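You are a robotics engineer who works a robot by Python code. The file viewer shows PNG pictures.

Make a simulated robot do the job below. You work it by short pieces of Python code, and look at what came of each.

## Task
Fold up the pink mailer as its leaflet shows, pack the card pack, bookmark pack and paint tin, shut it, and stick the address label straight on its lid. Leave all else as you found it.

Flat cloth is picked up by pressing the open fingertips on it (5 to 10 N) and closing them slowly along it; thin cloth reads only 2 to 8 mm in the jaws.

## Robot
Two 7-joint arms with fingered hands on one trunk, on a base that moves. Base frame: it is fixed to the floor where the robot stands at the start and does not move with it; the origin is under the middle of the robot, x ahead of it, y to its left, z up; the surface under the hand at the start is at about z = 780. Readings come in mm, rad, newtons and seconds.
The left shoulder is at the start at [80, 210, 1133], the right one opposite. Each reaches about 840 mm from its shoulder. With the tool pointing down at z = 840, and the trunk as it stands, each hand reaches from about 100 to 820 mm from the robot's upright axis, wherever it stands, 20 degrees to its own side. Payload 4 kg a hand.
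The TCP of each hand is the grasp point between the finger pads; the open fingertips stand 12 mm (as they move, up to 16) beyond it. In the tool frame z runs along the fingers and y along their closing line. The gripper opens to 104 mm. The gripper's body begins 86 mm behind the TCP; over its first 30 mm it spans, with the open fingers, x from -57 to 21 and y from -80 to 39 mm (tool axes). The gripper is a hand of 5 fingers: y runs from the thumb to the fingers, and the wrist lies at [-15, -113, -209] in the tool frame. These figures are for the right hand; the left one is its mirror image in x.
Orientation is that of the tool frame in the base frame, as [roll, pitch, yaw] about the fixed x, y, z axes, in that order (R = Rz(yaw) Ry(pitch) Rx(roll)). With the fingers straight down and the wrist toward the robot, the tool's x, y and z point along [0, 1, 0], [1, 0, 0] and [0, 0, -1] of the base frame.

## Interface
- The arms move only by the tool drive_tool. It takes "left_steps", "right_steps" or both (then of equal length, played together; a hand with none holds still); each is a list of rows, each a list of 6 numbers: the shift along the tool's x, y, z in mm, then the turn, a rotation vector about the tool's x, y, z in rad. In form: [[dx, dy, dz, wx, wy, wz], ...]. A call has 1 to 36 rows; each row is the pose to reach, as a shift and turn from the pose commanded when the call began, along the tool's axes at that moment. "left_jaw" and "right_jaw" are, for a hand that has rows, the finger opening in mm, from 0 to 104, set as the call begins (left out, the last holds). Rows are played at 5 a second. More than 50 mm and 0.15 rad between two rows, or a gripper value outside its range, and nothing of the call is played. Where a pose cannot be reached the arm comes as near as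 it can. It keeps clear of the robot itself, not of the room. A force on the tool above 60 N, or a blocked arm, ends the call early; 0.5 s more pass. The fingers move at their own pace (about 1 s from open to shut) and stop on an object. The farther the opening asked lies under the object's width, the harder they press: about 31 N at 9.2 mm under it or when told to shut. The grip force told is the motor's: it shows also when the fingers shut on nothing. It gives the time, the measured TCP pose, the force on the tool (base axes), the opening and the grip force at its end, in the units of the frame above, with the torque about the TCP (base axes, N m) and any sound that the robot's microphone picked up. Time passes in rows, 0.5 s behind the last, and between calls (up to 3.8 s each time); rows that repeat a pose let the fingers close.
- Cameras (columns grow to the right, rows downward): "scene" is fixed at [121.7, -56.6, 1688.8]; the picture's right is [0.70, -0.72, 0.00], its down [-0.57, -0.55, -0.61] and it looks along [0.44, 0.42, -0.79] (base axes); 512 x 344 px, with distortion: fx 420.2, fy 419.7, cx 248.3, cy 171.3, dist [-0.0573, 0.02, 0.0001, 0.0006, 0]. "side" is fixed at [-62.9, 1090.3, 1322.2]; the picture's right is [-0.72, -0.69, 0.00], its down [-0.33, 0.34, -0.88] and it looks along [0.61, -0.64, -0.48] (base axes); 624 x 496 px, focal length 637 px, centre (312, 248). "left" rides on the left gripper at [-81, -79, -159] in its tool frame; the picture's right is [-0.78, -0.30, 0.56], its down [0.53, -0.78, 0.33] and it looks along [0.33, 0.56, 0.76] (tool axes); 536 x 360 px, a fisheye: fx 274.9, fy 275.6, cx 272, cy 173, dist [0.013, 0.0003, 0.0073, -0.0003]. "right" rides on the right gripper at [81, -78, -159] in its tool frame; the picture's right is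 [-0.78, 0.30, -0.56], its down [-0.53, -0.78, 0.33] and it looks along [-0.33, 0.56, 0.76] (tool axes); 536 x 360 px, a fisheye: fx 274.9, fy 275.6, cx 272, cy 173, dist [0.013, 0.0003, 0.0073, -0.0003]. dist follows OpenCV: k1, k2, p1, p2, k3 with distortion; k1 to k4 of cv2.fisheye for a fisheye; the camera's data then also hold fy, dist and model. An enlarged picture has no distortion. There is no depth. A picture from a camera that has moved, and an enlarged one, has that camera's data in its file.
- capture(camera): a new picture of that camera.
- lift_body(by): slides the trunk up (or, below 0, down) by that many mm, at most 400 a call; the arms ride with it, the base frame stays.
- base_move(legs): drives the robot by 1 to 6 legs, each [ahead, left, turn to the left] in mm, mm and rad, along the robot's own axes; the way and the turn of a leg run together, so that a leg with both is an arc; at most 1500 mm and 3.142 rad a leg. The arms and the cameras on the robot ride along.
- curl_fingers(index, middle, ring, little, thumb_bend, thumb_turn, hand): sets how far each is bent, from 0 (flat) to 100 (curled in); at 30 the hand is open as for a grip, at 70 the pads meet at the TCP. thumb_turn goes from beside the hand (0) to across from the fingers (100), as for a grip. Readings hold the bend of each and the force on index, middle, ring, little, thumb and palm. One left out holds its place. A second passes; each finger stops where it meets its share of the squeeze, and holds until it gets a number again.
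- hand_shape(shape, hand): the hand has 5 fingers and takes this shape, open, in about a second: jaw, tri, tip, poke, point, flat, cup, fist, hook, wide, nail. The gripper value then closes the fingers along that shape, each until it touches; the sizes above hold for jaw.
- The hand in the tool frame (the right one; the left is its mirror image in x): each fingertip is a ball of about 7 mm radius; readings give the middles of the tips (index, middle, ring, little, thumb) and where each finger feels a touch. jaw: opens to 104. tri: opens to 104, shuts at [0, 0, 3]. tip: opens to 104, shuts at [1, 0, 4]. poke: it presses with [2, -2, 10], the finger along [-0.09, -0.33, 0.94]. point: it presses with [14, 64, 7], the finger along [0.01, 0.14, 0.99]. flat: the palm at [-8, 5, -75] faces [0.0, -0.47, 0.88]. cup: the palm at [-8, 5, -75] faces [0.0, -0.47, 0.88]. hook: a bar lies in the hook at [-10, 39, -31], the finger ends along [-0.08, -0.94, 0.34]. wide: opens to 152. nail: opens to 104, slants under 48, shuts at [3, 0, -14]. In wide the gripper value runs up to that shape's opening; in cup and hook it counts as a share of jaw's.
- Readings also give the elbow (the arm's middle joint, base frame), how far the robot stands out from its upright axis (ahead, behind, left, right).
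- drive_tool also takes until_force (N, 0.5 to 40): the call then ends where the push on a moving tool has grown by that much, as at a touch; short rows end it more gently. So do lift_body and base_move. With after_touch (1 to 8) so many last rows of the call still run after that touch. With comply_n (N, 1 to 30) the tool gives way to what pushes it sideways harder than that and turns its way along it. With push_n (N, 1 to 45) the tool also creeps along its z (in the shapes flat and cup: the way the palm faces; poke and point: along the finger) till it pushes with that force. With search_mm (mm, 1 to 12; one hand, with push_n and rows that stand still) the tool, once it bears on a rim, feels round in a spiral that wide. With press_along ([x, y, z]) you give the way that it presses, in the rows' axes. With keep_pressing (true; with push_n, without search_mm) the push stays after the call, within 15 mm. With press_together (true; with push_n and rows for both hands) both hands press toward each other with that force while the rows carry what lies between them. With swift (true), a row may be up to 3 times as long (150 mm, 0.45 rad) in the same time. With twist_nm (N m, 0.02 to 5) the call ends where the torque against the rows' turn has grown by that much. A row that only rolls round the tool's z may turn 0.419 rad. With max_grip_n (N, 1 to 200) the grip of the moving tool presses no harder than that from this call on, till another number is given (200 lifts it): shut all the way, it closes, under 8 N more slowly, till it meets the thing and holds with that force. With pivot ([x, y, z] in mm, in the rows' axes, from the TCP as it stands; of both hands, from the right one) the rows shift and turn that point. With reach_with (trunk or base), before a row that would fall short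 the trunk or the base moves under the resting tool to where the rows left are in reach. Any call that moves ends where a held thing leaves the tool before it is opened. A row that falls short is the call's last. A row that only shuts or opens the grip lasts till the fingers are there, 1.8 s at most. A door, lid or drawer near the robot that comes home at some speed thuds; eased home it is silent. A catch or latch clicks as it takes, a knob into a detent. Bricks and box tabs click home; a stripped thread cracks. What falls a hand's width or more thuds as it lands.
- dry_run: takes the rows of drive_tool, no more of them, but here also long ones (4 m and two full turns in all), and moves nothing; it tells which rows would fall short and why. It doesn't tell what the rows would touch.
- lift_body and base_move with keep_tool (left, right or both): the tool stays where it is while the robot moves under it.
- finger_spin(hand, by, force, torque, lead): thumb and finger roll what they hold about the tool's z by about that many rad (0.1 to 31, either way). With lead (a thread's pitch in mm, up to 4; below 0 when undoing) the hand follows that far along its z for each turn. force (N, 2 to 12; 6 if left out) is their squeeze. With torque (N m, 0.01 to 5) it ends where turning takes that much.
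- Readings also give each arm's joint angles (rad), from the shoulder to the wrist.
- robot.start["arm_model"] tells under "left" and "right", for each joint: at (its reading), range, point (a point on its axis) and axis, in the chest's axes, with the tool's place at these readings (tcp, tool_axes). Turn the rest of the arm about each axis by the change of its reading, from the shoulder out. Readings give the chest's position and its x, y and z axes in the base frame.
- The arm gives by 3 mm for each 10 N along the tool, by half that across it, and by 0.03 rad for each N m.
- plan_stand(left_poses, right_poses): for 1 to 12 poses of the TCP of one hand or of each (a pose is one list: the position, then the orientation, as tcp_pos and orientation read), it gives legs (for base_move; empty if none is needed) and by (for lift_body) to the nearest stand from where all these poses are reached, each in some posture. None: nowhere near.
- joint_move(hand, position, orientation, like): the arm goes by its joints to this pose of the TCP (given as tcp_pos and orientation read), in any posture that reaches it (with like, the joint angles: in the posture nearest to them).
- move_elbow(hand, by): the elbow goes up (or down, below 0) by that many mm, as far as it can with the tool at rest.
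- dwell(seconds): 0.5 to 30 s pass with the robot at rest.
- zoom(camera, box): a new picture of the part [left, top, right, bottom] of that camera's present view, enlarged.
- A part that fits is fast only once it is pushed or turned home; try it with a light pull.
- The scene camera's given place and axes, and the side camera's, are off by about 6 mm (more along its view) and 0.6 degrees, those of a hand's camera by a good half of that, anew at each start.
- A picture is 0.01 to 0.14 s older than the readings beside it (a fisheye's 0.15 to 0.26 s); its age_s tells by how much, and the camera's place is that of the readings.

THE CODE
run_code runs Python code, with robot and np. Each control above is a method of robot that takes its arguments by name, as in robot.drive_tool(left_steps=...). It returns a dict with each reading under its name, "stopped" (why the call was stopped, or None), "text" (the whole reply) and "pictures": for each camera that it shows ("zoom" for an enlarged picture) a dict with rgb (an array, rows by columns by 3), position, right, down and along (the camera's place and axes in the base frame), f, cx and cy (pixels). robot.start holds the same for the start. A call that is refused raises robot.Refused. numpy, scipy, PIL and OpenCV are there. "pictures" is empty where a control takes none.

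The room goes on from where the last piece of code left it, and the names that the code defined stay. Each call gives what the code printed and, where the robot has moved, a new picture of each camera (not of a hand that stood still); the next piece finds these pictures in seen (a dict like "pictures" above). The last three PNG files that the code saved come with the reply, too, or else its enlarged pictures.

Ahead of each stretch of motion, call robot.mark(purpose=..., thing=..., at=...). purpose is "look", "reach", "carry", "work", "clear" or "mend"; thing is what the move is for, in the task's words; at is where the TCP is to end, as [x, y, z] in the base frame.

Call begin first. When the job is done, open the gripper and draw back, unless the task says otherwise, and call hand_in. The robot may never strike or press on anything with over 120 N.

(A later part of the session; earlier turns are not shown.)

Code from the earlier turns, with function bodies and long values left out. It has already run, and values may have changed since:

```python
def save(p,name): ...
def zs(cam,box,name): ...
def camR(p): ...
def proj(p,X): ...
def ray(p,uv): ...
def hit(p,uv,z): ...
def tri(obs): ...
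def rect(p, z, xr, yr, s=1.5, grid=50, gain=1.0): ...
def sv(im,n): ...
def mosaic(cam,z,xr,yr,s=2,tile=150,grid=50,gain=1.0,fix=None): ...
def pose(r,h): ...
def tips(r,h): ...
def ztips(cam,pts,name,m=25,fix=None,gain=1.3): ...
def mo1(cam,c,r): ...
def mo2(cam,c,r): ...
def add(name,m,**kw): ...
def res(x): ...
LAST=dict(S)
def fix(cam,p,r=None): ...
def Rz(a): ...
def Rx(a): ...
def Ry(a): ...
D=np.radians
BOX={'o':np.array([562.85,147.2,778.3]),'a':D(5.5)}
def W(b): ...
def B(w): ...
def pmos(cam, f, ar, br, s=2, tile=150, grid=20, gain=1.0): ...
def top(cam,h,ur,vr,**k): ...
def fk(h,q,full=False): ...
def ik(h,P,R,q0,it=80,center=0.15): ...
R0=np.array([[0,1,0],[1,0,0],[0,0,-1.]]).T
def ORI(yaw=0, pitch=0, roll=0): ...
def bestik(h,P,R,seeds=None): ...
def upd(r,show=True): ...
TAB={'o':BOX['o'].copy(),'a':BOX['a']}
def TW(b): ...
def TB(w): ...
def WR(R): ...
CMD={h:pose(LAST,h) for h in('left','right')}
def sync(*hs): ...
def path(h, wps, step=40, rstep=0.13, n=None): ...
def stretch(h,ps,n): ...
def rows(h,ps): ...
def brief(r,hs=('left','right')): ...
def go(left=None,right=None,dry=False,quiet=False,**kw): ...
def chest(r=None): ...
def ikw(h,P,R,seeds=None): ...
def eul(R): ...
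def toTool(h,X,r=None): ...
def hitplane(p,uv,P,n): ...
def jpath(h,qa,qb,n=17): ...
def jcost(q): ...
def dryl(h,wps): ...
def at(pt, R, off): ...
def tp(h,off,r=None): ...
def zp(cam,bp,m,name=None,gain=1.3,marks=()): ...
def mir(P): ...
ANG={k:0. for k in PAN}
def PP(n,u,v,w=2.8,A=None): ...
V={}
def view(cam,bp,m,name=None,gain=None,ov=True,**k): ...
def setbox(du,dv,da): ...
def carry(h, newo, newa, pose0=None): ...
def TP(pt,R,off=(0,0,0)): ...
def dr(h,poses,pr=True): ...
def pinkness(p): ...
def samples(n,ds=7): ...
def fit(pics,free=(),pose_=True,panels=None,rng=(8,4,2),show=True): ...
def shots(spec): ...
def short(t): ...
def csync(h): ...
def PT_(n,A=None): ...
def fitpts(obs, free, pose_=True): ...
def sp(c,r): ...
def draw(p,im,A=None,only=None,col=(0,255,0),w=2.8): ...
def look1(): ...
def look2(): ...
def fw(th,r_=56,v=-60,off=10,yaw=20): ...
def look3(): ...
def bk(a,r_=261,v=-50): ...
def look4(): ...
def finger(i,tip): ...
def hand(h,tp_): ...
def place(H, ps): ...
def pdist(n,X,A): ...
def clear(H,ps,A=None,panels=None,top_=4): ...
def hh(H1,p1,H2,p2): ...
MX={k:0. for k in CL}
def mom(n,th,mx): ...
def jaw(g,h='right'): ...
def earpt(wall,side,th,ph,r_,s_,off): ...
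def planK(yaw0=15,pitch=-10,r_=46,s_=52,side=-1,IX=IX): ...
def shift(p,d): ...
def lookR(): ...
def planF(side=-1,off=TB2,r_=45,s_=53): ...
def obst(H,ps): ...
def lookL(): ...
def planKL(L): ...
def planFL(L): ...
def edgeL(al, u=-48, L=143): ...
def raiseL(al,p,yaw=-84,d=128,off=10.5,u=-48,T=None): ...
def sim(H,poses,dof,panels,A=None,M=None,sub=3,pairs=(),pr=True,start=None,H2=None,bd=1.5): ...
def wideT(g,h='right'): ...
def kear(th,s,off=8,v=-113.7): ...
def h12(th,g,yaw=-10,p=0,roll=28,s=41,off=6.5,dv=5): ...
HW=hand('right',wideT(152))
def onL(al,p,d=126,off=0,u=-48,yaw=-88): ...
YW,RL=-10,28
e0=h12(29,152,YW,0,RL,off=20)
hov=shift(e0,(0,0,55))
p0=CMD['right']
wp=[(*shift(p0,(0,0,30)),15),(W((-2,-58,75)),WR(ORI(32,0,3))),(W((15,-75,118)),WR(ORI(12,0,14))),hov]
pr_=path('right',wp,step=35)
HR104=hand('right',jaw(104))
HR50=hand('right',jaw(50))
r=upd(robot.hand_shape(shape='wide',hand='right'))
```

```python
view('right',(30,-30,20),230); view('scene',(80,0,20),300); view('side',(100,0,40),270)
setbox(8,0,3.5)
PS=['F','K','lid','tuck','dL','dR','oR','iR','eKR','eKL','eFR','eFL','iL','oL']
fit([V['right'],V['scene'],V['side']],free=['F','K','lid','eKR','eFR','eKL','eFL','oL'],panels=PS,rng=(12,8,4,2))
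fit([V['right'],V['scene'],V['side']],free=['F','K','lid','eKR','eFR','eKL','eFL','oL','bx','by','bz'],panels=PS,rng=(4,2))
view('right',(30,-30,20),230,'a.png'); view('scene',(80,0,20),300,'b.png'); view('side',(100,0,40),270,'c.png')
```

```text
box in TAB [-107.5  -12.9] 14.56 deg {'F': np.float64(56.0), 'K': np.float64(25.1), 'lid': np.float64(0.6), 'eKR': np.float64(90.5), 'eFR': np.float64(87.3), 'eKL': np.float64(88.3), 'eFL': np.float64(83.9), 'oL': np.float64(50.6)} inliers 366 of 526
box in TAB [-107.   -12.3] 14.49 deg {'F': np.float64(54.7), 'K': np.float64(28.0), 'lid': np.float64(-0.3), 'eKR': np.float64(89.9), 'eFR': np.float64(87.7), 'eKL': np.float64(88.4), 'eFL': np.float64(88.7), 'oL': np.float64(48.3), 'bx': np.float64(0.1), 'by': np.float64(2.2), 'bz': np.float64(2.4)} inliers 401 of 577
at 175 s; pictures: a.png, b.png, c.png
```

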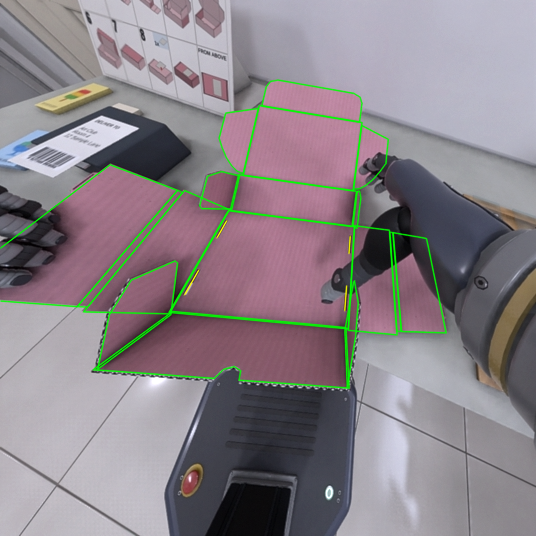

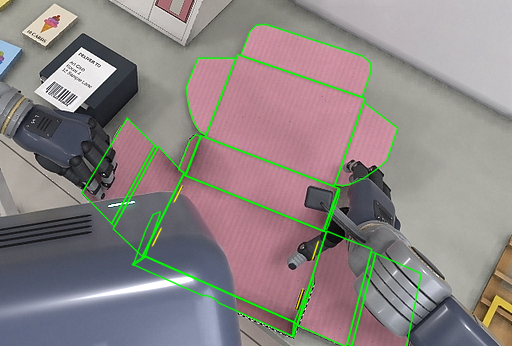

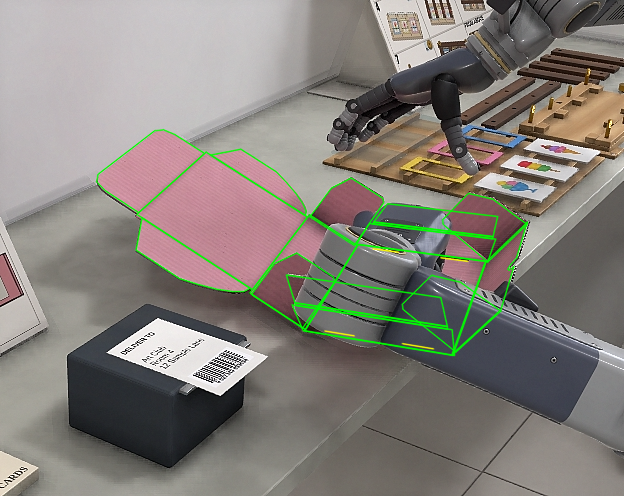

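```python
TWIDE=np.array(LAST['right_fingertips'])
def wideT(g,h='right'):
    if g<=104: return jaw(g,h)
    t=(g-104)/48; T=jaw(104)*(1-t)+t*TWIDE
    T[:,2]+=4*t*(1-t)*np.array([3,2,2,2,3])
    if h=='left': T[:,0]*=-1
    return T
HW=hand('right',wideT(152)); print(finger(0,TWIDE[0]).round(),finger(4,TWIDE[4]).round())
ANG.update(by=0,bz=0,bx=0,K=27,F=55)
MX['K']=103
def h12(th,g,yaw=-10,p=0,roll=28,s=40,off=6.5,dv=4.5): return at(kear(th,s,off,-113.7+dv),ORI(yaw,p,roll),wideT(g)[0])
e0=h12(27,152,off=20)
sw=[h12(t,152,p=p) for t,p in [(27,0),(35,0),(45,0),(55,0),(65,0),(75,0),(83,0),(88,1),(90,3),(90,6)]]
LIM={'K':(-5,92),'F':(-5,92)}
A,M,log=sim(HW,[e0]+sw,['K','eKR','F','eFR'],['K','eKR','F','eFR'])
for p in sw: print(B(p[0]).round(),B(p[0]+p[1]@TWIDE[4]).round(),clear(HW,p,dict(ANG,K=90),['F','eFR'],1))
```

```text
[[ 10.  27. -82.]
 [  8.  65. -53.]
 [  6.  78. -31.]
 [  6.  82. -14.]] [[ -2. -33. -98.]
 [ -1. -68. -65.]
 [ -1. -85. -37.]
 [ -1. -83. -14.]]
{'K': 43, 'eKR': 90, 'F': 60, 'eFR': 88} [] [(0.8, 'dR', 'mid3')] (162.3, 'tray', 'palm')
{'K': 44, 'eKR': 98, 'F': 61, 'eFR': 87} [('eKR', 'mid3', [142.0, -125.0], -0.1)] [(5.8, 'dR', 'mid3')] (156.4, 'tray', 'palm')
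{'K': 45, 'eKR': 95, 'F': 62, 'eFR': 87} [('eKR', 'mid3', [139.0, -136.0], -0.0)] [(16.2, 'dR', 'mid3')] (157.4, 'tray', 'palm')
{'K': 47, 'eKR': 93, 'F': 62, 'eFR': 87} [('eKR', 'idx3', [146.0, -151.0], -0.1)] [(27.4, 'dR', 'mid3')] (157.5, 'tray', 'palm')
{'K': 57, 'eKR': 93, 'F': 63, 'eFR': 87} [('eKR', 'idx3', [146.0, -152.0], -0.2)] [(28.6, 'dR', 'idx3')] (156.2, 'tray', 'palm')
{'K': 67, 'eKR': 93, 'F': 63, 'eFR': 86} [('eKR', 'idx3', [146.0, -152.0], -0.3)] [(28.9, 'dR', 'idx3')] (153.4, 'tray', 'palm')
{'K': 76, 'eKR': 93, 'F': 63, 'eFR': 86} [('eKR', 'idx3', [146.0, -152.0], -0.4)] [(29.2, 'dR', 'idx3')] (149.3, 'tray', 'palm')
{'K': 84, 'eKR': 93, 'F': 64, 'eFR': 86} [('eKR', 'idx3', [146.0, -153.0], -0.5)] [(29.5, 'dR', 'idx3')] (144.9, 'tray', 'palm')
{'K': 89, 'eKR': 93, 'F': 64, 'eFR': 86} [('eKR', 'idx3', [146.0, -153.0], -0.6)] [(29.6, 'dR', 'idx3')] (141.6, 'tray', 'palm')
{'K': 91, 'eKR': 93, 'F': 64, 'eFR': 86} [('eKR', 'idx3', [146.0, -153.0], -0.6)] [(29.7, 'dR', 'idx3')] (139.8, 'tray', 'palm')
{'K': 91, 'eKR': 93, 'F': 64, 'eFR': 86} [('eKR', 'idx3', [146.0, -153.0], -0.6)] [(29.5, 'dR', 'idx3')] (139.0, 'tray', 'palm')
[ 38. -93.  54.] [-45. -86.  66.] [(6.7, 'eFR', 'th2')]
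[ 29. -93.  60.] [-54. -86.  72.] [(10.2, 'eFR', 'th2')]
[ 15. -93.  65.] [-68. -86.  77.] [(13.4, 'eFR', 'th3')]
[  1. -93.  67.] [-82. -86.  79.] [(16.7, 'eFR', 'th3')]
[-13. -93.  67.] [-96. -86.  79.] [(18.2, 'F', 'th3')]
[-27. -93.  65.] [-110.  -86.   77.] [(10.2, 'F', 'th3')]
[-37. -93.  61.] [-120.  -86.   73.] [(8.2, 'F', 'th3')]
[-43. -93.  57.] [-126.  -85.   68.] [(7.3, 'F', 'th3')]
[-45. -91.  53.] [-128.  -82.   61.] [(5.4, 'F', 'th3')]
[-44. -90.  49.] [-127.  -78.   54.] [(3.4, 'F', 'th3')]
at 175 s; pictures: none, as the robot has not moved
```

```python
M2=dict(MX,K=58,F=112)
A,M,log=sim(HW,[e0]+sw[:4],['K','eKR'],['K','eKR'],M=M2)
e0=h12(26,152,off=19)
pa=path('right',[shift(e0,(4,0,22)),e0],step=25)
pp=pa+[h12(t,152) for t in (26,33,41,49,57,65,72,79,84)]
robot.mark(purpose='work',thing='back wall of the pink mailer',at=pp[-1][0].round().tolist())
r=go(right=pp); brief(r,['left']); print(r.get('right_touch'))
ANG['K']=85
view('right',(0,-90,50),130,'a.png'); view('side',(50,-20,90),220,'b.png')
```

```text
{'K': 27, 'eKR': 90} [] [(12.6, 'eFR', 'th2')] (162.3, 'tray', 'palm')
{'K': 29, 'eKR': 94} [('eKR', 'idx3', [146.0, -152.0], -0.1)] [(6.7, 'eFR', 'th2')] (156.4, 'tray', 'palm')
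{'K': 37, 'eKR': 94} [('eKR', 'idx3', [146.0, -152.0], -0.3)] [(10.2, 'eFR', 'th2')] (157.4, 'tray', 'palm')
{'K': 46, 'eKR': 93} [('eKR', 'idx3', [146.0, -153.0], -0.6)] [(13.4, 'eFR', 'th3')] (157.5, 'tray', 'palm')
{'K': 56, 'eKR': 93} [('eKR', 'idx3', [145.0, -153.0], -0.9)] [(16.7, 'eFR', 'th3')] (156.2, 'tray', 'palm')
right tcp [-37.5 -93.6  63.7] cmd err [ 1.1 -0.4  3.1] rot err 0.007 F [ 0.1 -0.4  1. ] gap 151.9 ff [1.7, 1.5, 0.0, 0.0, 0.0, 0.0]
   tips [[43.3, -108.4, 79.6], [42.0, -124.9, 71.6], [38.0, -140.3, 65.0], [29.2, -164.4, 76.4], [-120.6, -85.9, 76.1]]
  > right joints allow a turn about the tool's z of: [1.571, -4.189]
left tcp [-45.4 196.2 103.9] cmd err [-0.7  1.3 -0.7] rot err 0.006 F [-1.5  0.   0. ] gap 0.0 ff [7.8, 5.6, 3.5, 0.1, 17.2, 0.0]
   tips [[-51.9, 192.4, 100.9], [-34.4, 192.9, 101.9], [-18.3, 194.6, 104.0], [-3.6, 201.2, 114.4], [-45.4, 203.7, 94.7]]
  > right joints allow a turn about the tool's z of: [1.571, -4.189]
[[1.7, 82.0, -20.9], [-5.2, 84.1, -11.1], None, None, None]
at 178 s; pictures: scene, right, side, a.png, b.png
```

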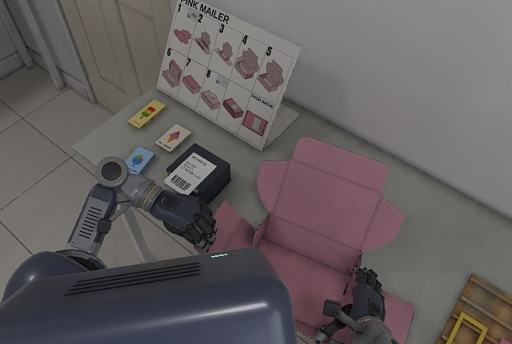

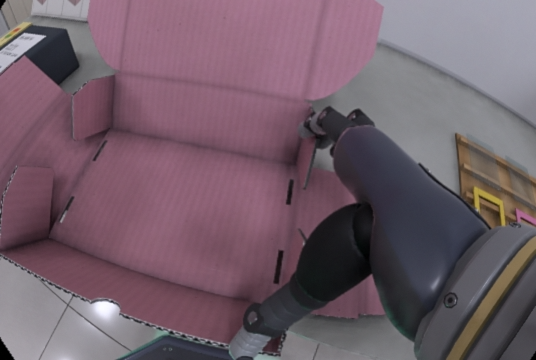

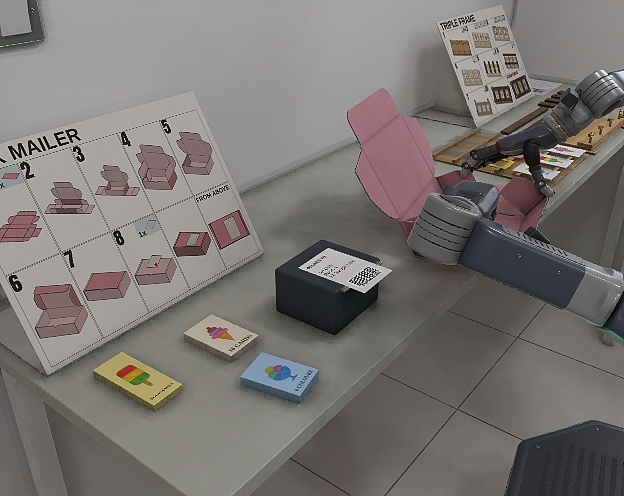

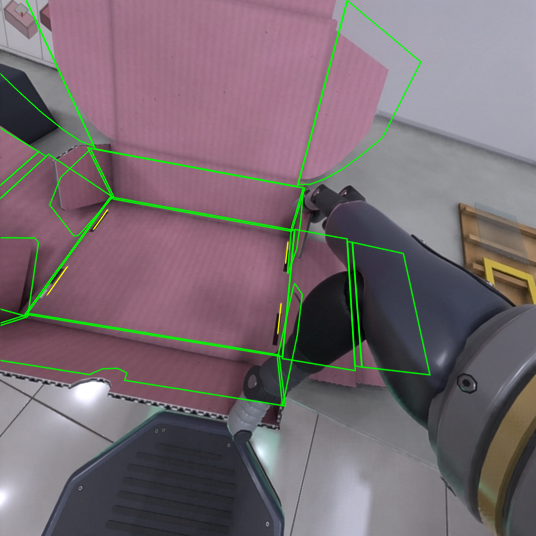

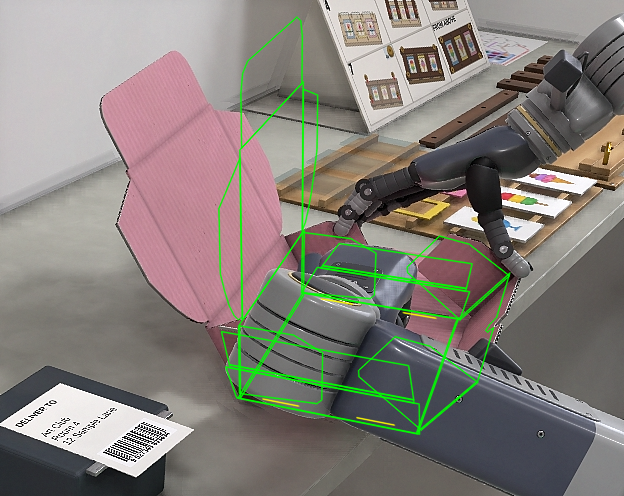

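```python
view('right',(30,-30,40),230); view('scene',(50,0,40),300); view('side',(60,0,90),270)
ANG['K']=62; setbox(-12,0,-3)
fit([V['right'],V['scene'],V['side']],free=['F','K','lid','eKR','eFR','eKL','eFL','oL'],panels=PS,rng=(14,8,4,2))
fit([V['right'],V['scene'],V['side']],free=['F','K','lid','eKR','eFR','eKL','eFL','oL','bx','by','bz'],panels=PS,rng=(4,2))
view('right',(30,-30,40),230,'a.png'); view('scene',(50,0,40),300,'b.png'); view('side',(60,0,90),270,'c.png'); brief(LAST)
```

```text
box in TAB [-114.8  -14.9] 12.78 deg {'F': np.float64(57.1), 'K': np.float64(57.7), 'lid': np.float64(-1.8), 'eKR': np.float64(86.1), 'eFR': np.float64(87.4), 'eKL': np.float64(87.4), 'eFL': np.float64(77.9), 'oL': np.float64(53.0)} inliers 354 of 527
box in TAB [-115.4  -14.9] 12.72 deg {'F': np.float64(55.6), 'K': np.float64(59.2), 'lid': np.float64(-1.4), 'eKR': np.float64(86.3), 'eFR': np.float64(88.3), 'eKL': np.float64(87.7), 'eFL': np.float64(87.7), 'oL': np.float64(50.8), 'bx': np.float64(-0.1), 'by': np.float64(2.0), 'bz': np.float64(3.1)} inliers 395 of 547
left tcp [-42.6 195.4 103.9] cmd err [-0.8  1.3 -0.7] rot err 0.006 F [-1.5 -0.   0. ] gap 0.0 ff [7.8, 5.6, 3.5, 0.1, 17.2, 0.0]
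   tips [[-49.0, 191.4, 100.9], [-31.5, 192.4, 101.9], [-15.5, 194.6, 104.0], [-1.0, 201.7, 114.4], [-42.8, 202.9, 94.7]]
right tcp [-25.8 -94.1  63.7] cmd err [ 1.1 -0.4  3.1] rot err 0.007 F [ 0.1 -0.4  1. ] gap 151.9 ff [1.7, 1.5, 0.0, 0.0, 0.0, 0.0]
   tips [[55.4, -106.4, 79.6], [54.6, -122.9, 71.6], [51.1, -138.4, 65.0], [43.0, -162.8, 76.4], [-109.1, -88.9, 76.1]]
  > right joints allow a turn about the tool's z of: [1.571, -4.189]
at 178 s; pictures: a.png, b.png, c.png
```

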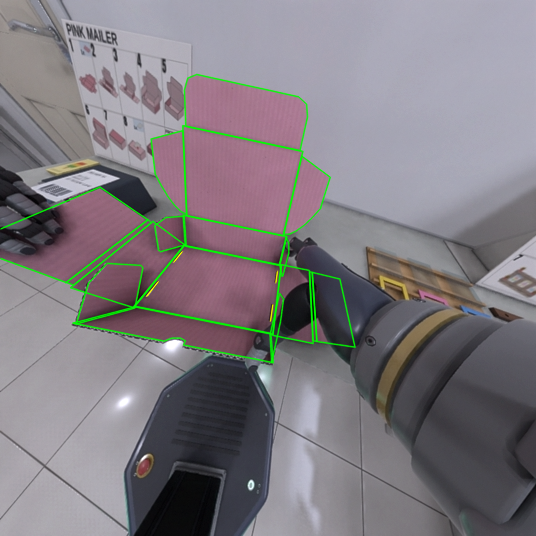

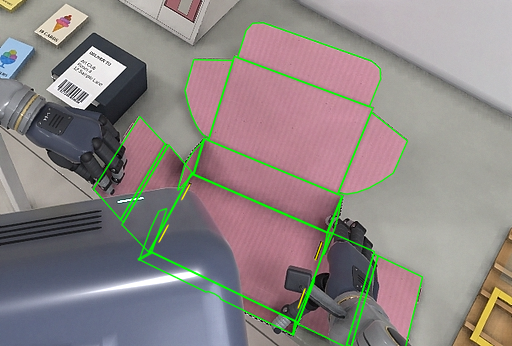

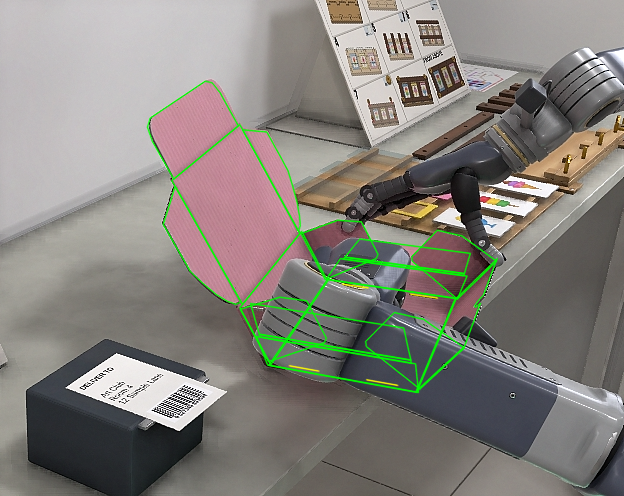

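```python
print(LAST['right_fingertips'],LAST['right_bend'])
TWIDE=np.array(LAST['right_fingertips']); TWIDE[0,0]=5.7; TWIDE[1,0]=-11
HW=hand('right',TWIDE)
for roll in (40,46,52):
  for yaw in (-10,-16):
    R=ORI(yaw,0,roll); print(roll,yaw,[(R@(T[1]-T[0])).round(1).tolist() for T in (TWIDE,jaw(104))],(R@(TWIDE[4]-TWIDE[0])).round())
view('right',(55,-115,75),45,'a.png',ov=False); view('side',(55,-115,75),60,'b.png',ov=False)
```

```text
[[6.9, 82.2, -13.8], [-11.4, 83.8, -14.5], [-28.5, 82.5, -16.2], [-45.4, 78.1, -38.2], [0.0, -83.1, -14.6]] [14.0, 15.0, 13.0, 0.0, 0.0, 100.0]
40 -10 [[-0.7, -13.3, -10.2], [-2.2, -12.6, -11.2]] [-164.   24.   -3.]
40 -16 [[-2.1, -13.2, -10.2], [-3.5, -12.3, -11.2]] [-160.   41.   -3.]
46 -10 [[-0.5, -12.2, -11.5], [-2.0, -11.3, -12.5]] [-164.   24.   -4.]
46 -16 [[-1.8, -12.1, -11.5], [-3.2, -11.1, -12.5]] [-160.   41.   -4.]
52 -10 [[-0.3, -10.9, -12.7], [-1.8, -10.0, -13.6]] [-164.   25.   -4.]
52 -16 [[-1.4, -10.9, -12.7], [-2.8, -9.8, -13.6]] [-160.   42.   -4.]
at 178 s; pictures: a.png, b.png
```

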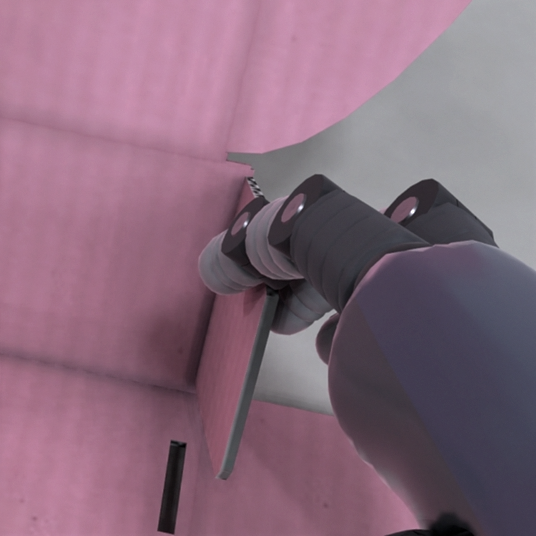

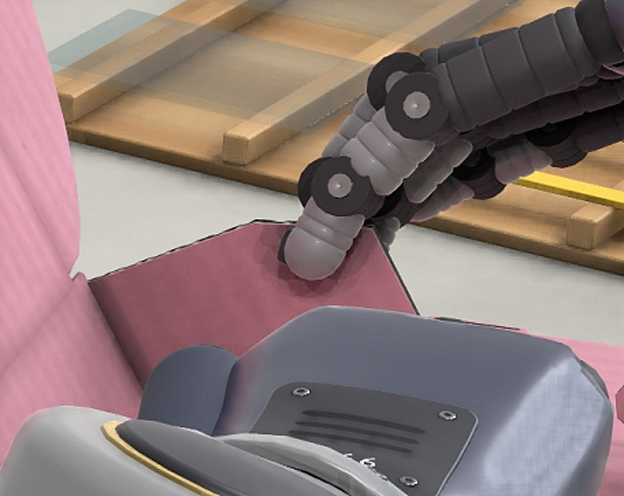

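```python
ANG.update(by=0,bz=0,bx=0,K=57,F=54)
def ix(pt,yaw,p,roll,g=152): return at(pt,ORI(yaw,p,roll),wideT(g)[0])
wp=[ix((80,-110,97),-12,-2,38),ix((104,-112,96),-14,-3,48),ix((116,-112,84),-14,-3,50)]
pp=path('right',wp,step=25)
for p in pp: print(B(p[0]).round(),B(p[0]+p[1]@TWIDE[4]).round(),clear(HW,p,dict(ANG,K=42),top_=3),obst(HW,p))
def h12(th,g,yaw=-14,p=0,roll=50,s=40,off=6.5,dv=2.2): return at(kear(th,s,off,-113.7+dv),ORI(yaw,p,roll),wideT(g)[0])
sw=[h12(t,152,p=p,s=s) for t,p,s in [(42,-3,44),(50,-3,44),(58,-3,43),(66,-3,43),(74,-3,42),(82,-3,41),(88,-2,41),(91,2,40),(91,7,40)]]
for p in sw: print(B(p[0]).round(),B(p[0]+p[1]@TWIDE[4]).round(),clear(HW,p,dict(ANG,K=90),['F','eFR','oR','iR'],2),obst(HW,p))
fin=h12(91,104,p=9); print(B(fin[0]).round(),B(fin[0]+fin[1]@jaw(104)[4]).round())
dr('right',pp+sw+[fin])
```

```text
[-14. -92.  73.] [-97. -86.  86.] [(-3.9, 'eKR', 'mid3'), (22.7, 'eFR', 'th3'), (24.2, 'F', 'th3')] (146.8, 'tray', 'palm')
[ -0. -91.  85.] [-83. -84.  99.] [(-1.3, 'eKR', 'mid3'), (26.9, 'eFR', 'th3'), (42.1, 'F', 'th3')] (149.5, 'tray', 'palm')
[ 12. -90.  85.] [-71. -83.  98.] [(1.1, 'eKR', 'mid3'), (25.0, 'eFR', 'th3'), (43.2, 'K', 'ring3')] (144.2, 'tray', 'palm')
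[ 24. -89.  85.] [-59. -83.  98.] [(6.0, 'eKR', 'mid3'), (23.3, 'eFR', 'th3'), (32.1, 'dR', 'ring3')] (135.3, 'tray', 'wrist')
[ 37. -88.  74.] [-47. -83.  86.] [(6.0, 'eKR', 'mid3'), (11.4, 'eFR', 'th2'), (16.2, 'dR', 'mid3')] (116.2, 'tray', 'wrist')
[ 18. -88.  71.] [-66. -82.  83.] [(11.0, 'eFR', 'th2'), (44.6, 'F', 'th3')] (115.5, 'tray', 'wrist')
[  6. -88.  73.] [-77. -82.  85.] [(14.4, 'eFR', 'th2'), (36.9, 'F', 'th3')] (119.8, 'tray', 'wrist')
[ -4. -88.  73.] [-88. -82.  85.] [(18.7, 'eFR', 'th2'), (29.2, 'F', 'th3')] (119.1, 'tray', 'flange')
[-16. -88.  73.] [-99. -82.  85.] [(21.9, 'F', 'th3'), (23.4, 'eFR', 'th3')] (118.0, 'tray', 'flange')
[-26. -88.  70.] [-109.  -82.   82.] [(16.2, 'F', 'th3'), (25.9, 'eFR', 'th3')] (115.6, 'tray', 'palm')
[-36. -88.  66.] [-119.  -82.   78.] [(12.8, 'F', 'th3'), (27.4, 'eFR', 'th3')] (112.0, 'tray', 'palm')
[-43. -87.  62.] [-126.  -80.   73.] [(11.2, 'F', 'th3'), (28.1, 'eFR', 'th3')] (109.5, 'tray', 'palm')
[-44. -83.  56.] [-127.  -71.   64.] [(4.7, 'F', 'th3'), (25.6, 'eFR', 'th2')] (110.6, 'tray', 'palm')
[-41. -78.  51.] [-123.  -61.   54.] [(-1.3, 'F', 'th3'), (21.3, 'eFR', 'th1')] (114.7, 'tray', 'palm')
[-24. -97.  63.] [-78. -73.  55.]
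right hand would fall short: row 14 (row 14: joint 1, 3 at its end (1 is at the shoulder); short by 5.0 mm and 0.07 rad; another posture of the arm reaches the last pose; with reach_with the robot looks for a place from which the rows are in reach)
at 178 s; pictures: scene, side
```

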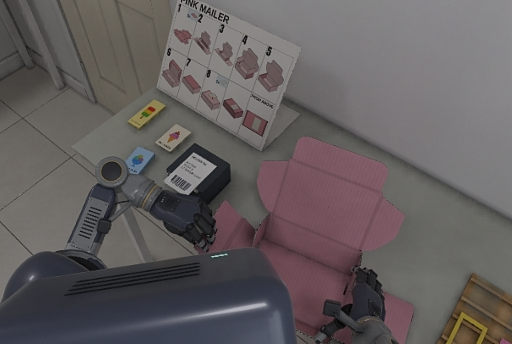

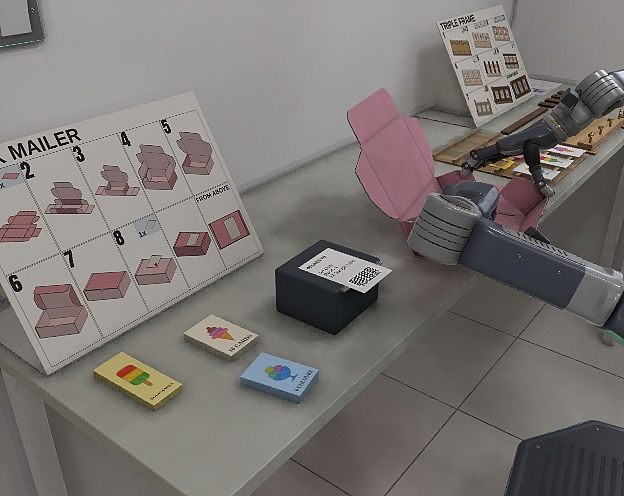

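```python
def ORI2(yaw=0,pitch=0,roll=0): return Rz(D(yaw))@Ry(-D(pitch))@Rx(D(roll))@R0
def h12(th,g,yaw=-14,p=0,roll=50,s=40,off=6.5,dv=2.2): return at(kear(th,s,off,-113.7+dv),ORI2(yaw,p,roll),wideT(g)[0])
def mksw(): return [h12(t,152,yaw=y,p=p,s=s) for t,y,p,s in [(42,-14,-2,44),(50,-14,-2,44),(58,-14,-2,43),(66,-13,-2,43),(74,-11,-2,42),(82,-9,-2,41),(88,-7,-1,41),(91,-6,2,40),(91,-6,5.5,40)]]
sw=mksw(); fin=h12(91,108,yaw=-6,p=7.5)
for p in sw: print(B(p[0]).round(),B(p[0]+p[1]@TWIDE[4]).round(),clear(HW,p,dict(ANG,K=90),['F','eFR','oR','iR'],2),obst(HW,p))
print(B(fin[0]).round(),B(fin[0]+fin[1]@wideT(108)[4]).round())
for du in (0,40,80):
    print(du,short(dr('right',[shift(p,(du,0,0)) for p in pp+sw+[fin]],pr=False)))
```

```text
[ 19. -85.  71.] [-64. -76.  83.] [(14.3, 'eFR', 'th2'), (45.8, 'F', 'th3')] (119.4, 'tray', 'wrist')
[  7. -85.  73.] [-76. -76.  85.] [(17.5, 'eFR', 'th2'), (38.1, 'F', 'th3')] (123.7, 'tray', 'flange')
[ -3. -85.  73.] [-86. -76.  86.] [(20.7, 'eFR', 'th2'), (30.2, 'F', 'th3')] (123.0, 'tray', 'flange')
[-15. -86.  73.] [-98. -78.  85.] [(22.4, 'F', 'th3'), (25.0, 'eFR', 'th2')] (120.4, 'tray', 'flange')
[-26. -89.  70.] [-110.  -84.   82.] [(16.3, 'F', 'th3'), (24.9, 'eFR', 'th3')] (114.7, 'tray', 'palm')
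[-37. -92.  66.] [-120.  -90.   79.] [(13.3, 'F', 'th3'), (23.3, 'eFR', 'th3')] (108.2, 'tray', 'palm')
[-45. -95.  61.] [-129.  -96.   72.] [(11.9, 'F', 'th3'), (19.2, 'eFR', 'th3')] (100.8, 'tray', 'palm')
[-47. -96.  55.] [-131.  -98.   61.] [(7.6, 'F', 'th3'), (13.9, 'eFR', 'th3')] (93.7, 'tray', 'palm')
[-46. -96.  50.] [-130.  -99.   51.] [(6.3, 'F', 'th3'), (10.6, 'eFR', 'th3')] (88.4, 'tray', 'flange')
[ -27. -111.   61.] [ -88. -103.   51.]
0 ok
40 ok
80 ok
at 178 s; pictures: scene, side
```

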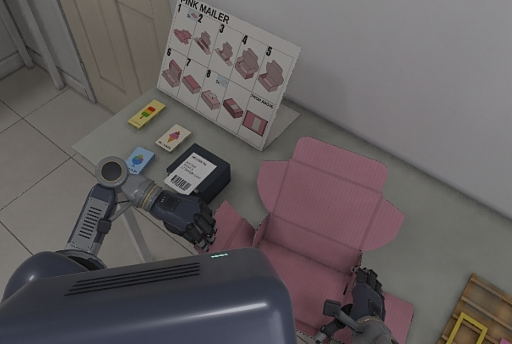

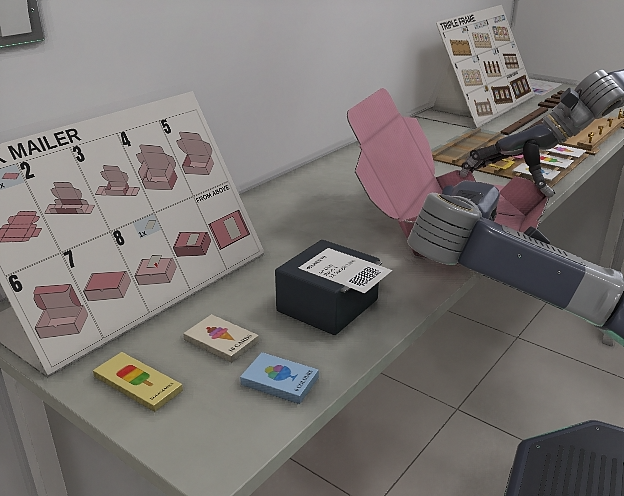

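```python
def ix(pt,yaw,p,roll,g=152): return at(pt,ORI2(yaw,p,roll),wideT(g)[0])
wp=[ix((80,-109,98),-12,-2,38),ix((104,-111,97),-14,-2,48),ix((118,-112,86),-14,-2,50)]
pp=path('right',wp,step=25)
robot.mark(purpose='mend',thing='back wall of the pink mailer',at=pp[-1][0].round().tolist())
r=go(right=pp,left=[shift(CMD['left'],(0,0,-3.5))]); print(r.get('right_touch'))
def look(free,panels=PS,rng=(10,6,3,2),tilt=True,cams=('right','scene','side'),c=(40,-20,60),m=230,save=True):
    for k in cams: view(k,c,m+(50 if k in('scene','side') else 0))
    fit([V[k] for k in cams],free=free,panels=panels,rng=rng,show=not tilt)
    if tilt: fit([V[k] for k in cams],free=list(free)+['bx','by','bz'],panels=panels,rng=(3,2))
    if save:
        for k,n in zip(cams,'abc'): sv(draw(V[k],V[k]['im'].copy()),n+'.png')
ANG['K']=44
look(['F','K','lid','eKR','eFR','eKL','eFL','oL'],rng=(14,8,4,2)); brief(LAST)
```

```text
left tcp [-41.8 194.8 101.9] cmd err [0.1 0.7 0.8] rot err 0.004 F [-0.1 -0.2  0.1] gap 0.0 ff [9.1, 4.8, 2.1, 0.0, 15.9, 0.0]
   tips [[-48.2, 190.5, 99.6], [-32.0, 192.3, 100.4], [-15.0, 196.5, 102.1], [-0.2, 201.2, 112.4], [-42.3, 201.8, 93.3]]
right tcp [ 38.7 -86.4  76. ] cmd err [-0.8 -1.1  0.4] rot err 0.005 F [ 0.6 -0.7 -0.5] gap 151.7 ff [4.5, 4.6, 0.0, 0.1, 0.0, 0.1]
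   tips [[118.6, -112.7, 86.7], [115.4, -125.4, 73.3], [110.7, -136.3, 61.7], [99.7, -162.1, 63.2], [-44.2, -76.9, 88.5]]
  > left joints allow a turn about the tool's z of: [2.094, -2.443]
  > right joints allow a turn about the tool's z of: [2.094, -5.934]
[[1.6, 85.0, -16.0], [-8.0, 81.3, -11.6], None, None, None]
box in TAB [-112.    -5.1] 12.25 deg {'F': np.float64(62.6), 'K': np.float64(46.4), 'lid': np.float64(-4.9), 'eKR': np.float64(66.3), 'eFR': np.float64(77.0), 'eKL': np.float64(90.4), 'eFL': np.float64(92.0), 'oL': np.float64(47.0), 'bx': np.float64(-0.1), 'by': np.float64(-0.6), 'bz': np.float64(-0.2)} inliers 94 of 174
left tcp [-48.8 185.7 101.9] cmd err [0.1 0.7 0.8] rot err 0.004 F [-0.1 -0.2  0.1] gap 0.0 ff [9.1, 4.8, 2.1, 0.0, 15.9, 0.0]
   tips [[-55.2, 181.4, 99.6], [-39.1, 183.2, 100.4], [-22.1, 187.6, 102.1], [-7.3, 192.4, 112.4], [-49.4, 192.7, 93.3]]
right tcp [ 34.  -94.8  76. ] cmd err [-0.8 -1.1  0.4] rot err 0.005 F [ 0.6 -0.7 -0.5] gap 151.7 ff [4.5, 4.6, 0.0, 0.1, 0.0, 0.1]
   tips [[114.1, -120.4, 86.7], [111.0, -133.2, 73.3], [106.4, -144.2, 61.7], [95.6, -170.1, 63.2], [-49.0, -86.1, 88.5]]
  > left joints allow a turn about the tool's z of: [2.094, -2.443]
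  > right joints allow a turn about the tool's z of: [2.094, -5.934]
at 180 s; pictures: scene, right, side, a.png, b.png, c.png
```

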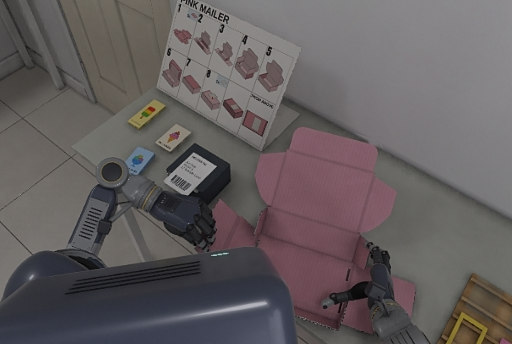

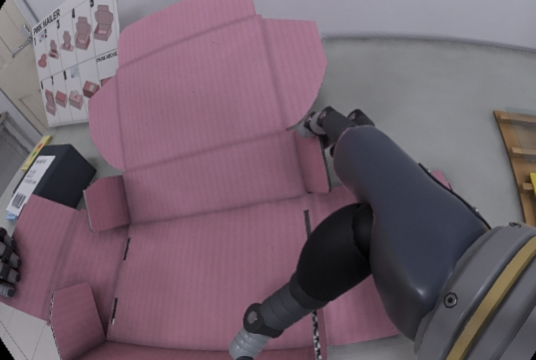

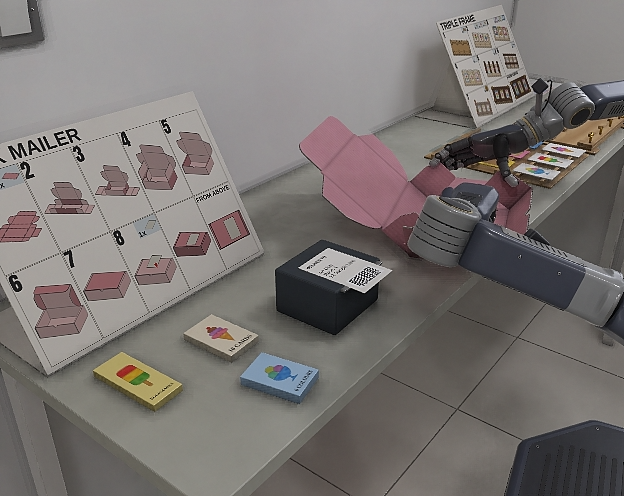

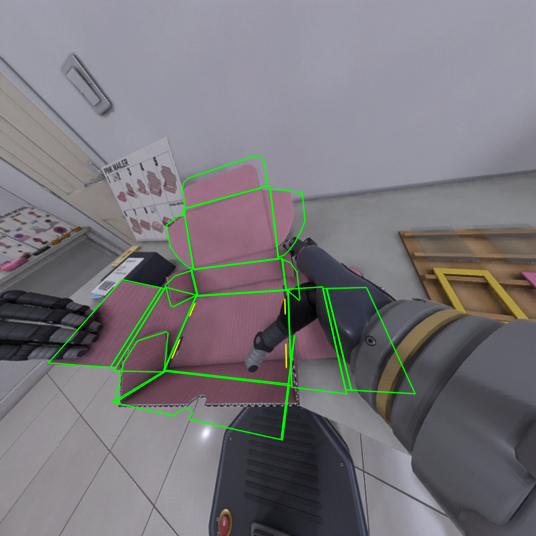

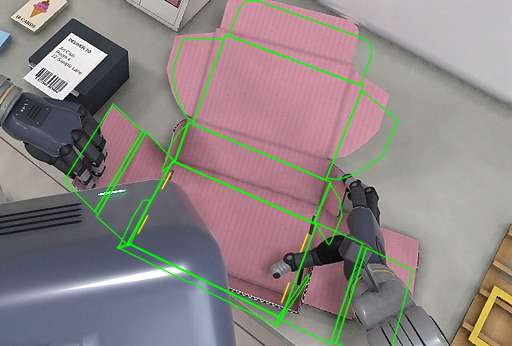

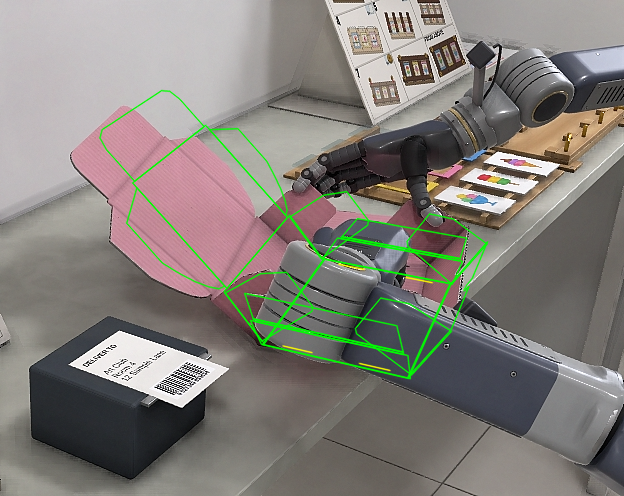

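```python
def settab(u,v,a): BOX['o']=TW((u,v,0)); BOX['a']=TAB['a']+D(a)
settab(-96,-9,19.5); ANG.update(F=55,K=42,lid=-2,eKR=70,eFR=88,eKL=88,eFL=88,oL=51,bx=0,by=0,bz=0)
look(['F','K','lid','eKR','oL'],rng=(14,8,4,2)); brief(LAST)
view('right',(100,-120,75),45,'d.png',ov=False); view('side',(100,-120,75),60,'e.png',ov=False)
sv(draw(V['scene'],V['scene']['im'].copy()),'f.png')
```

```text
box in TAB [-93.7  -7.5] 18.72 deg {'F': np.float64(55.3), 'K': np.float64(41.2), 'lid': np.float64(-0.8), 'eKR': np.float64(69.4), 'oL': np.float64(47.7), 'bx': np.float64(-0.6), 'by': np.float64(2.0), 'bz': np.float64(3.8)} inliers 411 of 567
left tcp [-44.2 198.1 101.9] cmd err [0.2 0.7 0.8] rot err 0.004 F [-0.1 -0.2  0.1] gap 0.0 ff [9.1, 4.8, 2.1, 0.0, 15.9, 0.0]
   tips [[-51.0, 194.5, 99.6], [-34.7, 194.6, 100.4], [-17.4, 197.0, 102.1], [-2.2, 200.1, 112.4], [-43.9, 205.1, 93.3]]
right tcp [  6.5 -90.   76. ] cmd err [-0.9 -1.   0.4] rot err 0.005 F [ 0.5 -0.8 -0.5] gap 151.7 ff [4.5, 4.6, 0.0, 0.1, 0.0, 0.1]
   tips [[83.2, -124.5, 86.7], [78.7, -136.8, 73.3], [72.9, -147.2, 61.7], [59.3, -171.7, 63.2], [-74.9, -71.9, 88.5]]
  > left joints allow a turn about the tool's z of: [2.094, -2.443]
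  > right joints allow a turn about the tool's z of: [2.094, -5.934]
at 180 s; pictures: d.png, e.png, f.png
```

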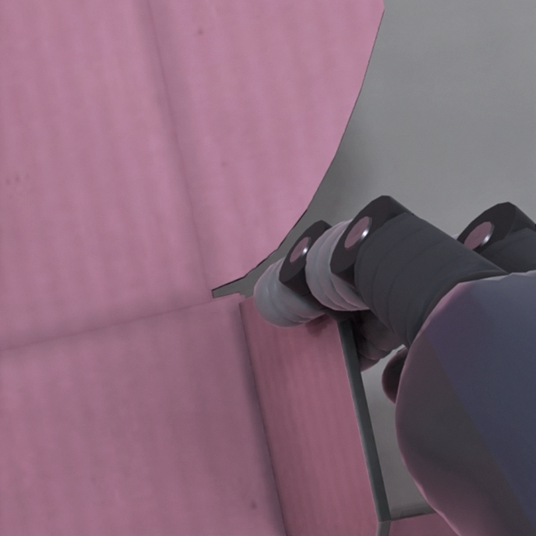

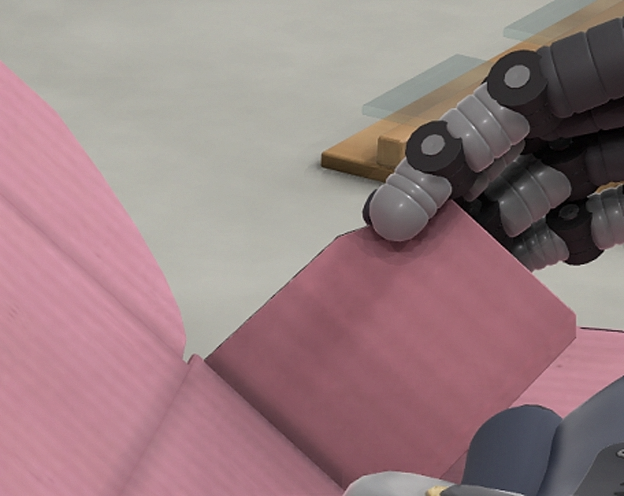

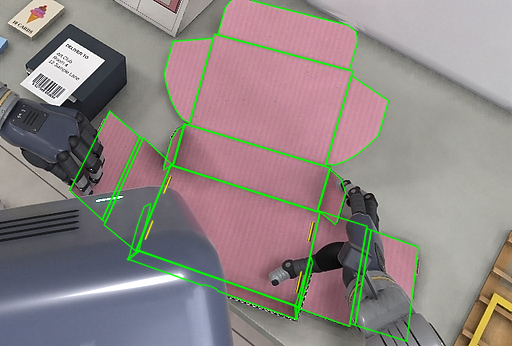

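```python
print(LAST['right_fingertips'])
TI=np.array(LAST['right_fingertips'])[0]
def kp(th,r_,s_,v,du=0):
    t=D(th); return np.array([74.5+du+r_*np.cos(t)-s_*np.sin(t),v,2.0+r_*np.sin(t)+s_*np.cos(t)])
L=[(46,60,60,-121,-3,-19,48),(53,60,60,-117,-6,-17,46),(60,59.5,60,-113,-6,-15,45),(68,59,60,-110.5,-5,-13,44),(76,58.5,60,-109,-4,-11,44),(83,58,60,-108.5,-3,-10,44),(89,57,60,-108.5,-2,-10,44)]
sw=[at(kp(t,r_,s_,v,du),ORI2(y,-2,ro),TI) for t,r_,s_,v,du,y,ro in L]
for p in sw: print(B(p[0]).round(),B(p[0]+p[1]@TWIDE[4]).round(),clear(HW,p,dict(ANG,K=90),['F','eFR','oR','iR'],2),obst(HW,p))
pp=path('right',sw,step=10)
t=dr('right',pp)
if t.startswith('every'):
    robot.mark(purpose='work',thing='back wall of the pink mailer',at=pp[-1][0].round().tolist())
    r=go(right=pp); brief(r,['left']); print(r.get('right_touch'))
    ANG.update(K=84,eKR=88)
    look(['F','K','lid','eKR','oL'],rng=(14,8,4,2),c=(30,-20,80)); brief(LAST,['right'])
```

```text
[[6.7, 83.4, -13.4], [-12.0, 83.9, -14.8], [-28.5, 82.5, -16.2], [-45.4, 78.1, -38.2], [0.0, -83.1, -14.6]]
[ -7. -89.  76.] [-89. -72.  88.] [(21.3, 'F', 'th3'), (23.3, 'eFR', 'th2')] (128.3, 'tray', 'wrist')
[-22. -88.  75.] [-104.  -74.   88.] [(13.0, 'F', 'th3'), (29.3, 'eFR', 'th2')] (132.0, 'tray', 'flange')
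[-33. -87.  72.] [-116.  -75.   85.] [(10.7, 'F', 'th3'), (31.2, 'eFR', 'th3')] (129.6, 'tray', 'flange')
[-45. -87.  68.] [-128.  -79.   81.] [(13.0, 'F', 'th3'), (30.6, 'eFR', 'th3')] (125.2, 'tray', 'flange')
[-55. -89.  62.] [-138.  -83.   75.] [(18.6, 'F', 'th3'), (31.3, 'eFR', 'th3')] (117.2, 'tray', 'flange')
[-63. -90.  56.] [-146.  -85.   69.] [(24.7, 'F', 'th3'), (25.5, 'eFR', 'idx1')] (110.2, 'tray', 'flange')
[-68. -90.  49.] [-151.  -85.   62.] [(19.1, 'eFR', 'idx1'), (22.1, 'oR', 'ring3')] (104.4, 'tray', 'flange')
every row is in reach
right tcp [-70.1 -89.9  53.2] cmd err [-1.8 -0.4  4.5] rot err 0.027 F [-0.8  0.1  5.5] gap 151.7 ff [10.3, 8.9, 0.0, 0.0, 0.1, 0.1]
   tips [[8.2, -107.4, 67.9], [8.1, -121.5, 53.4], [5.5, -135.6, 44.5], [-3.5, -161.8, 48.7], [-153.6, -85.4, 64.4]]
  > right joints allow a turn about the tool's z of: [2.094, -5.76]
left tcp [-43.9 198.8 100.4] cmd err [ 0.4  1.4 -0.7] rot err 0.007 F [-0.1  0.2  1.2] gap 0.0 ff [7.3, 5.3, 3.1, 0.0, 15.6, 0.1]
   tips [[-51.3, 196.7, 97.6], [-33.7, 195.7, 98.3], [-17.2, 195.9, 100.4], [-1.9, 200.8, 111.0], [-43.7, 205.9, 91.8]]
  > right joints allow a turn about the tool's z of: [2.094, -5.76]
[[4.0, 86.6, -14.9], [-8.0, 86.8, -6.4], None, None, None]
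box in TAB [-100.9   -7.8] 16.10 deg {'F': np.float64(54.3), 'K': np.float64(85.3), 'lid': np.float64(0.1), 'eKR': np.float64(86.1), 'oL': np.float64(49.8), 'bx': np.float64(-0.1), 'by': np.float64(0.4), 'bz': np.float64(0.3)} inliers 346 of 479
right tcp [-58.9 -94.8  53.2] cmd err [-1.8 -0.5  4.5] rot err 0.027 F [-0.8  0.1  5.5] gap 151.7 ff [10.3, 8.9, 0.0, 0.0, 0.1, 0.1]
   tips [[20.1, -108.6, 67.9], [20.7, -122.7, 53.4], [18.8, -136.9, 44.5], [10.9, -163.5, 48.7], [-142.5, -94.1, 64.4]]
  > right joints allow a turn about the tool's z of: [2.094, -5.76]
at 183 s; pictures: scene, right, side, a.png, b.png, c.png
```

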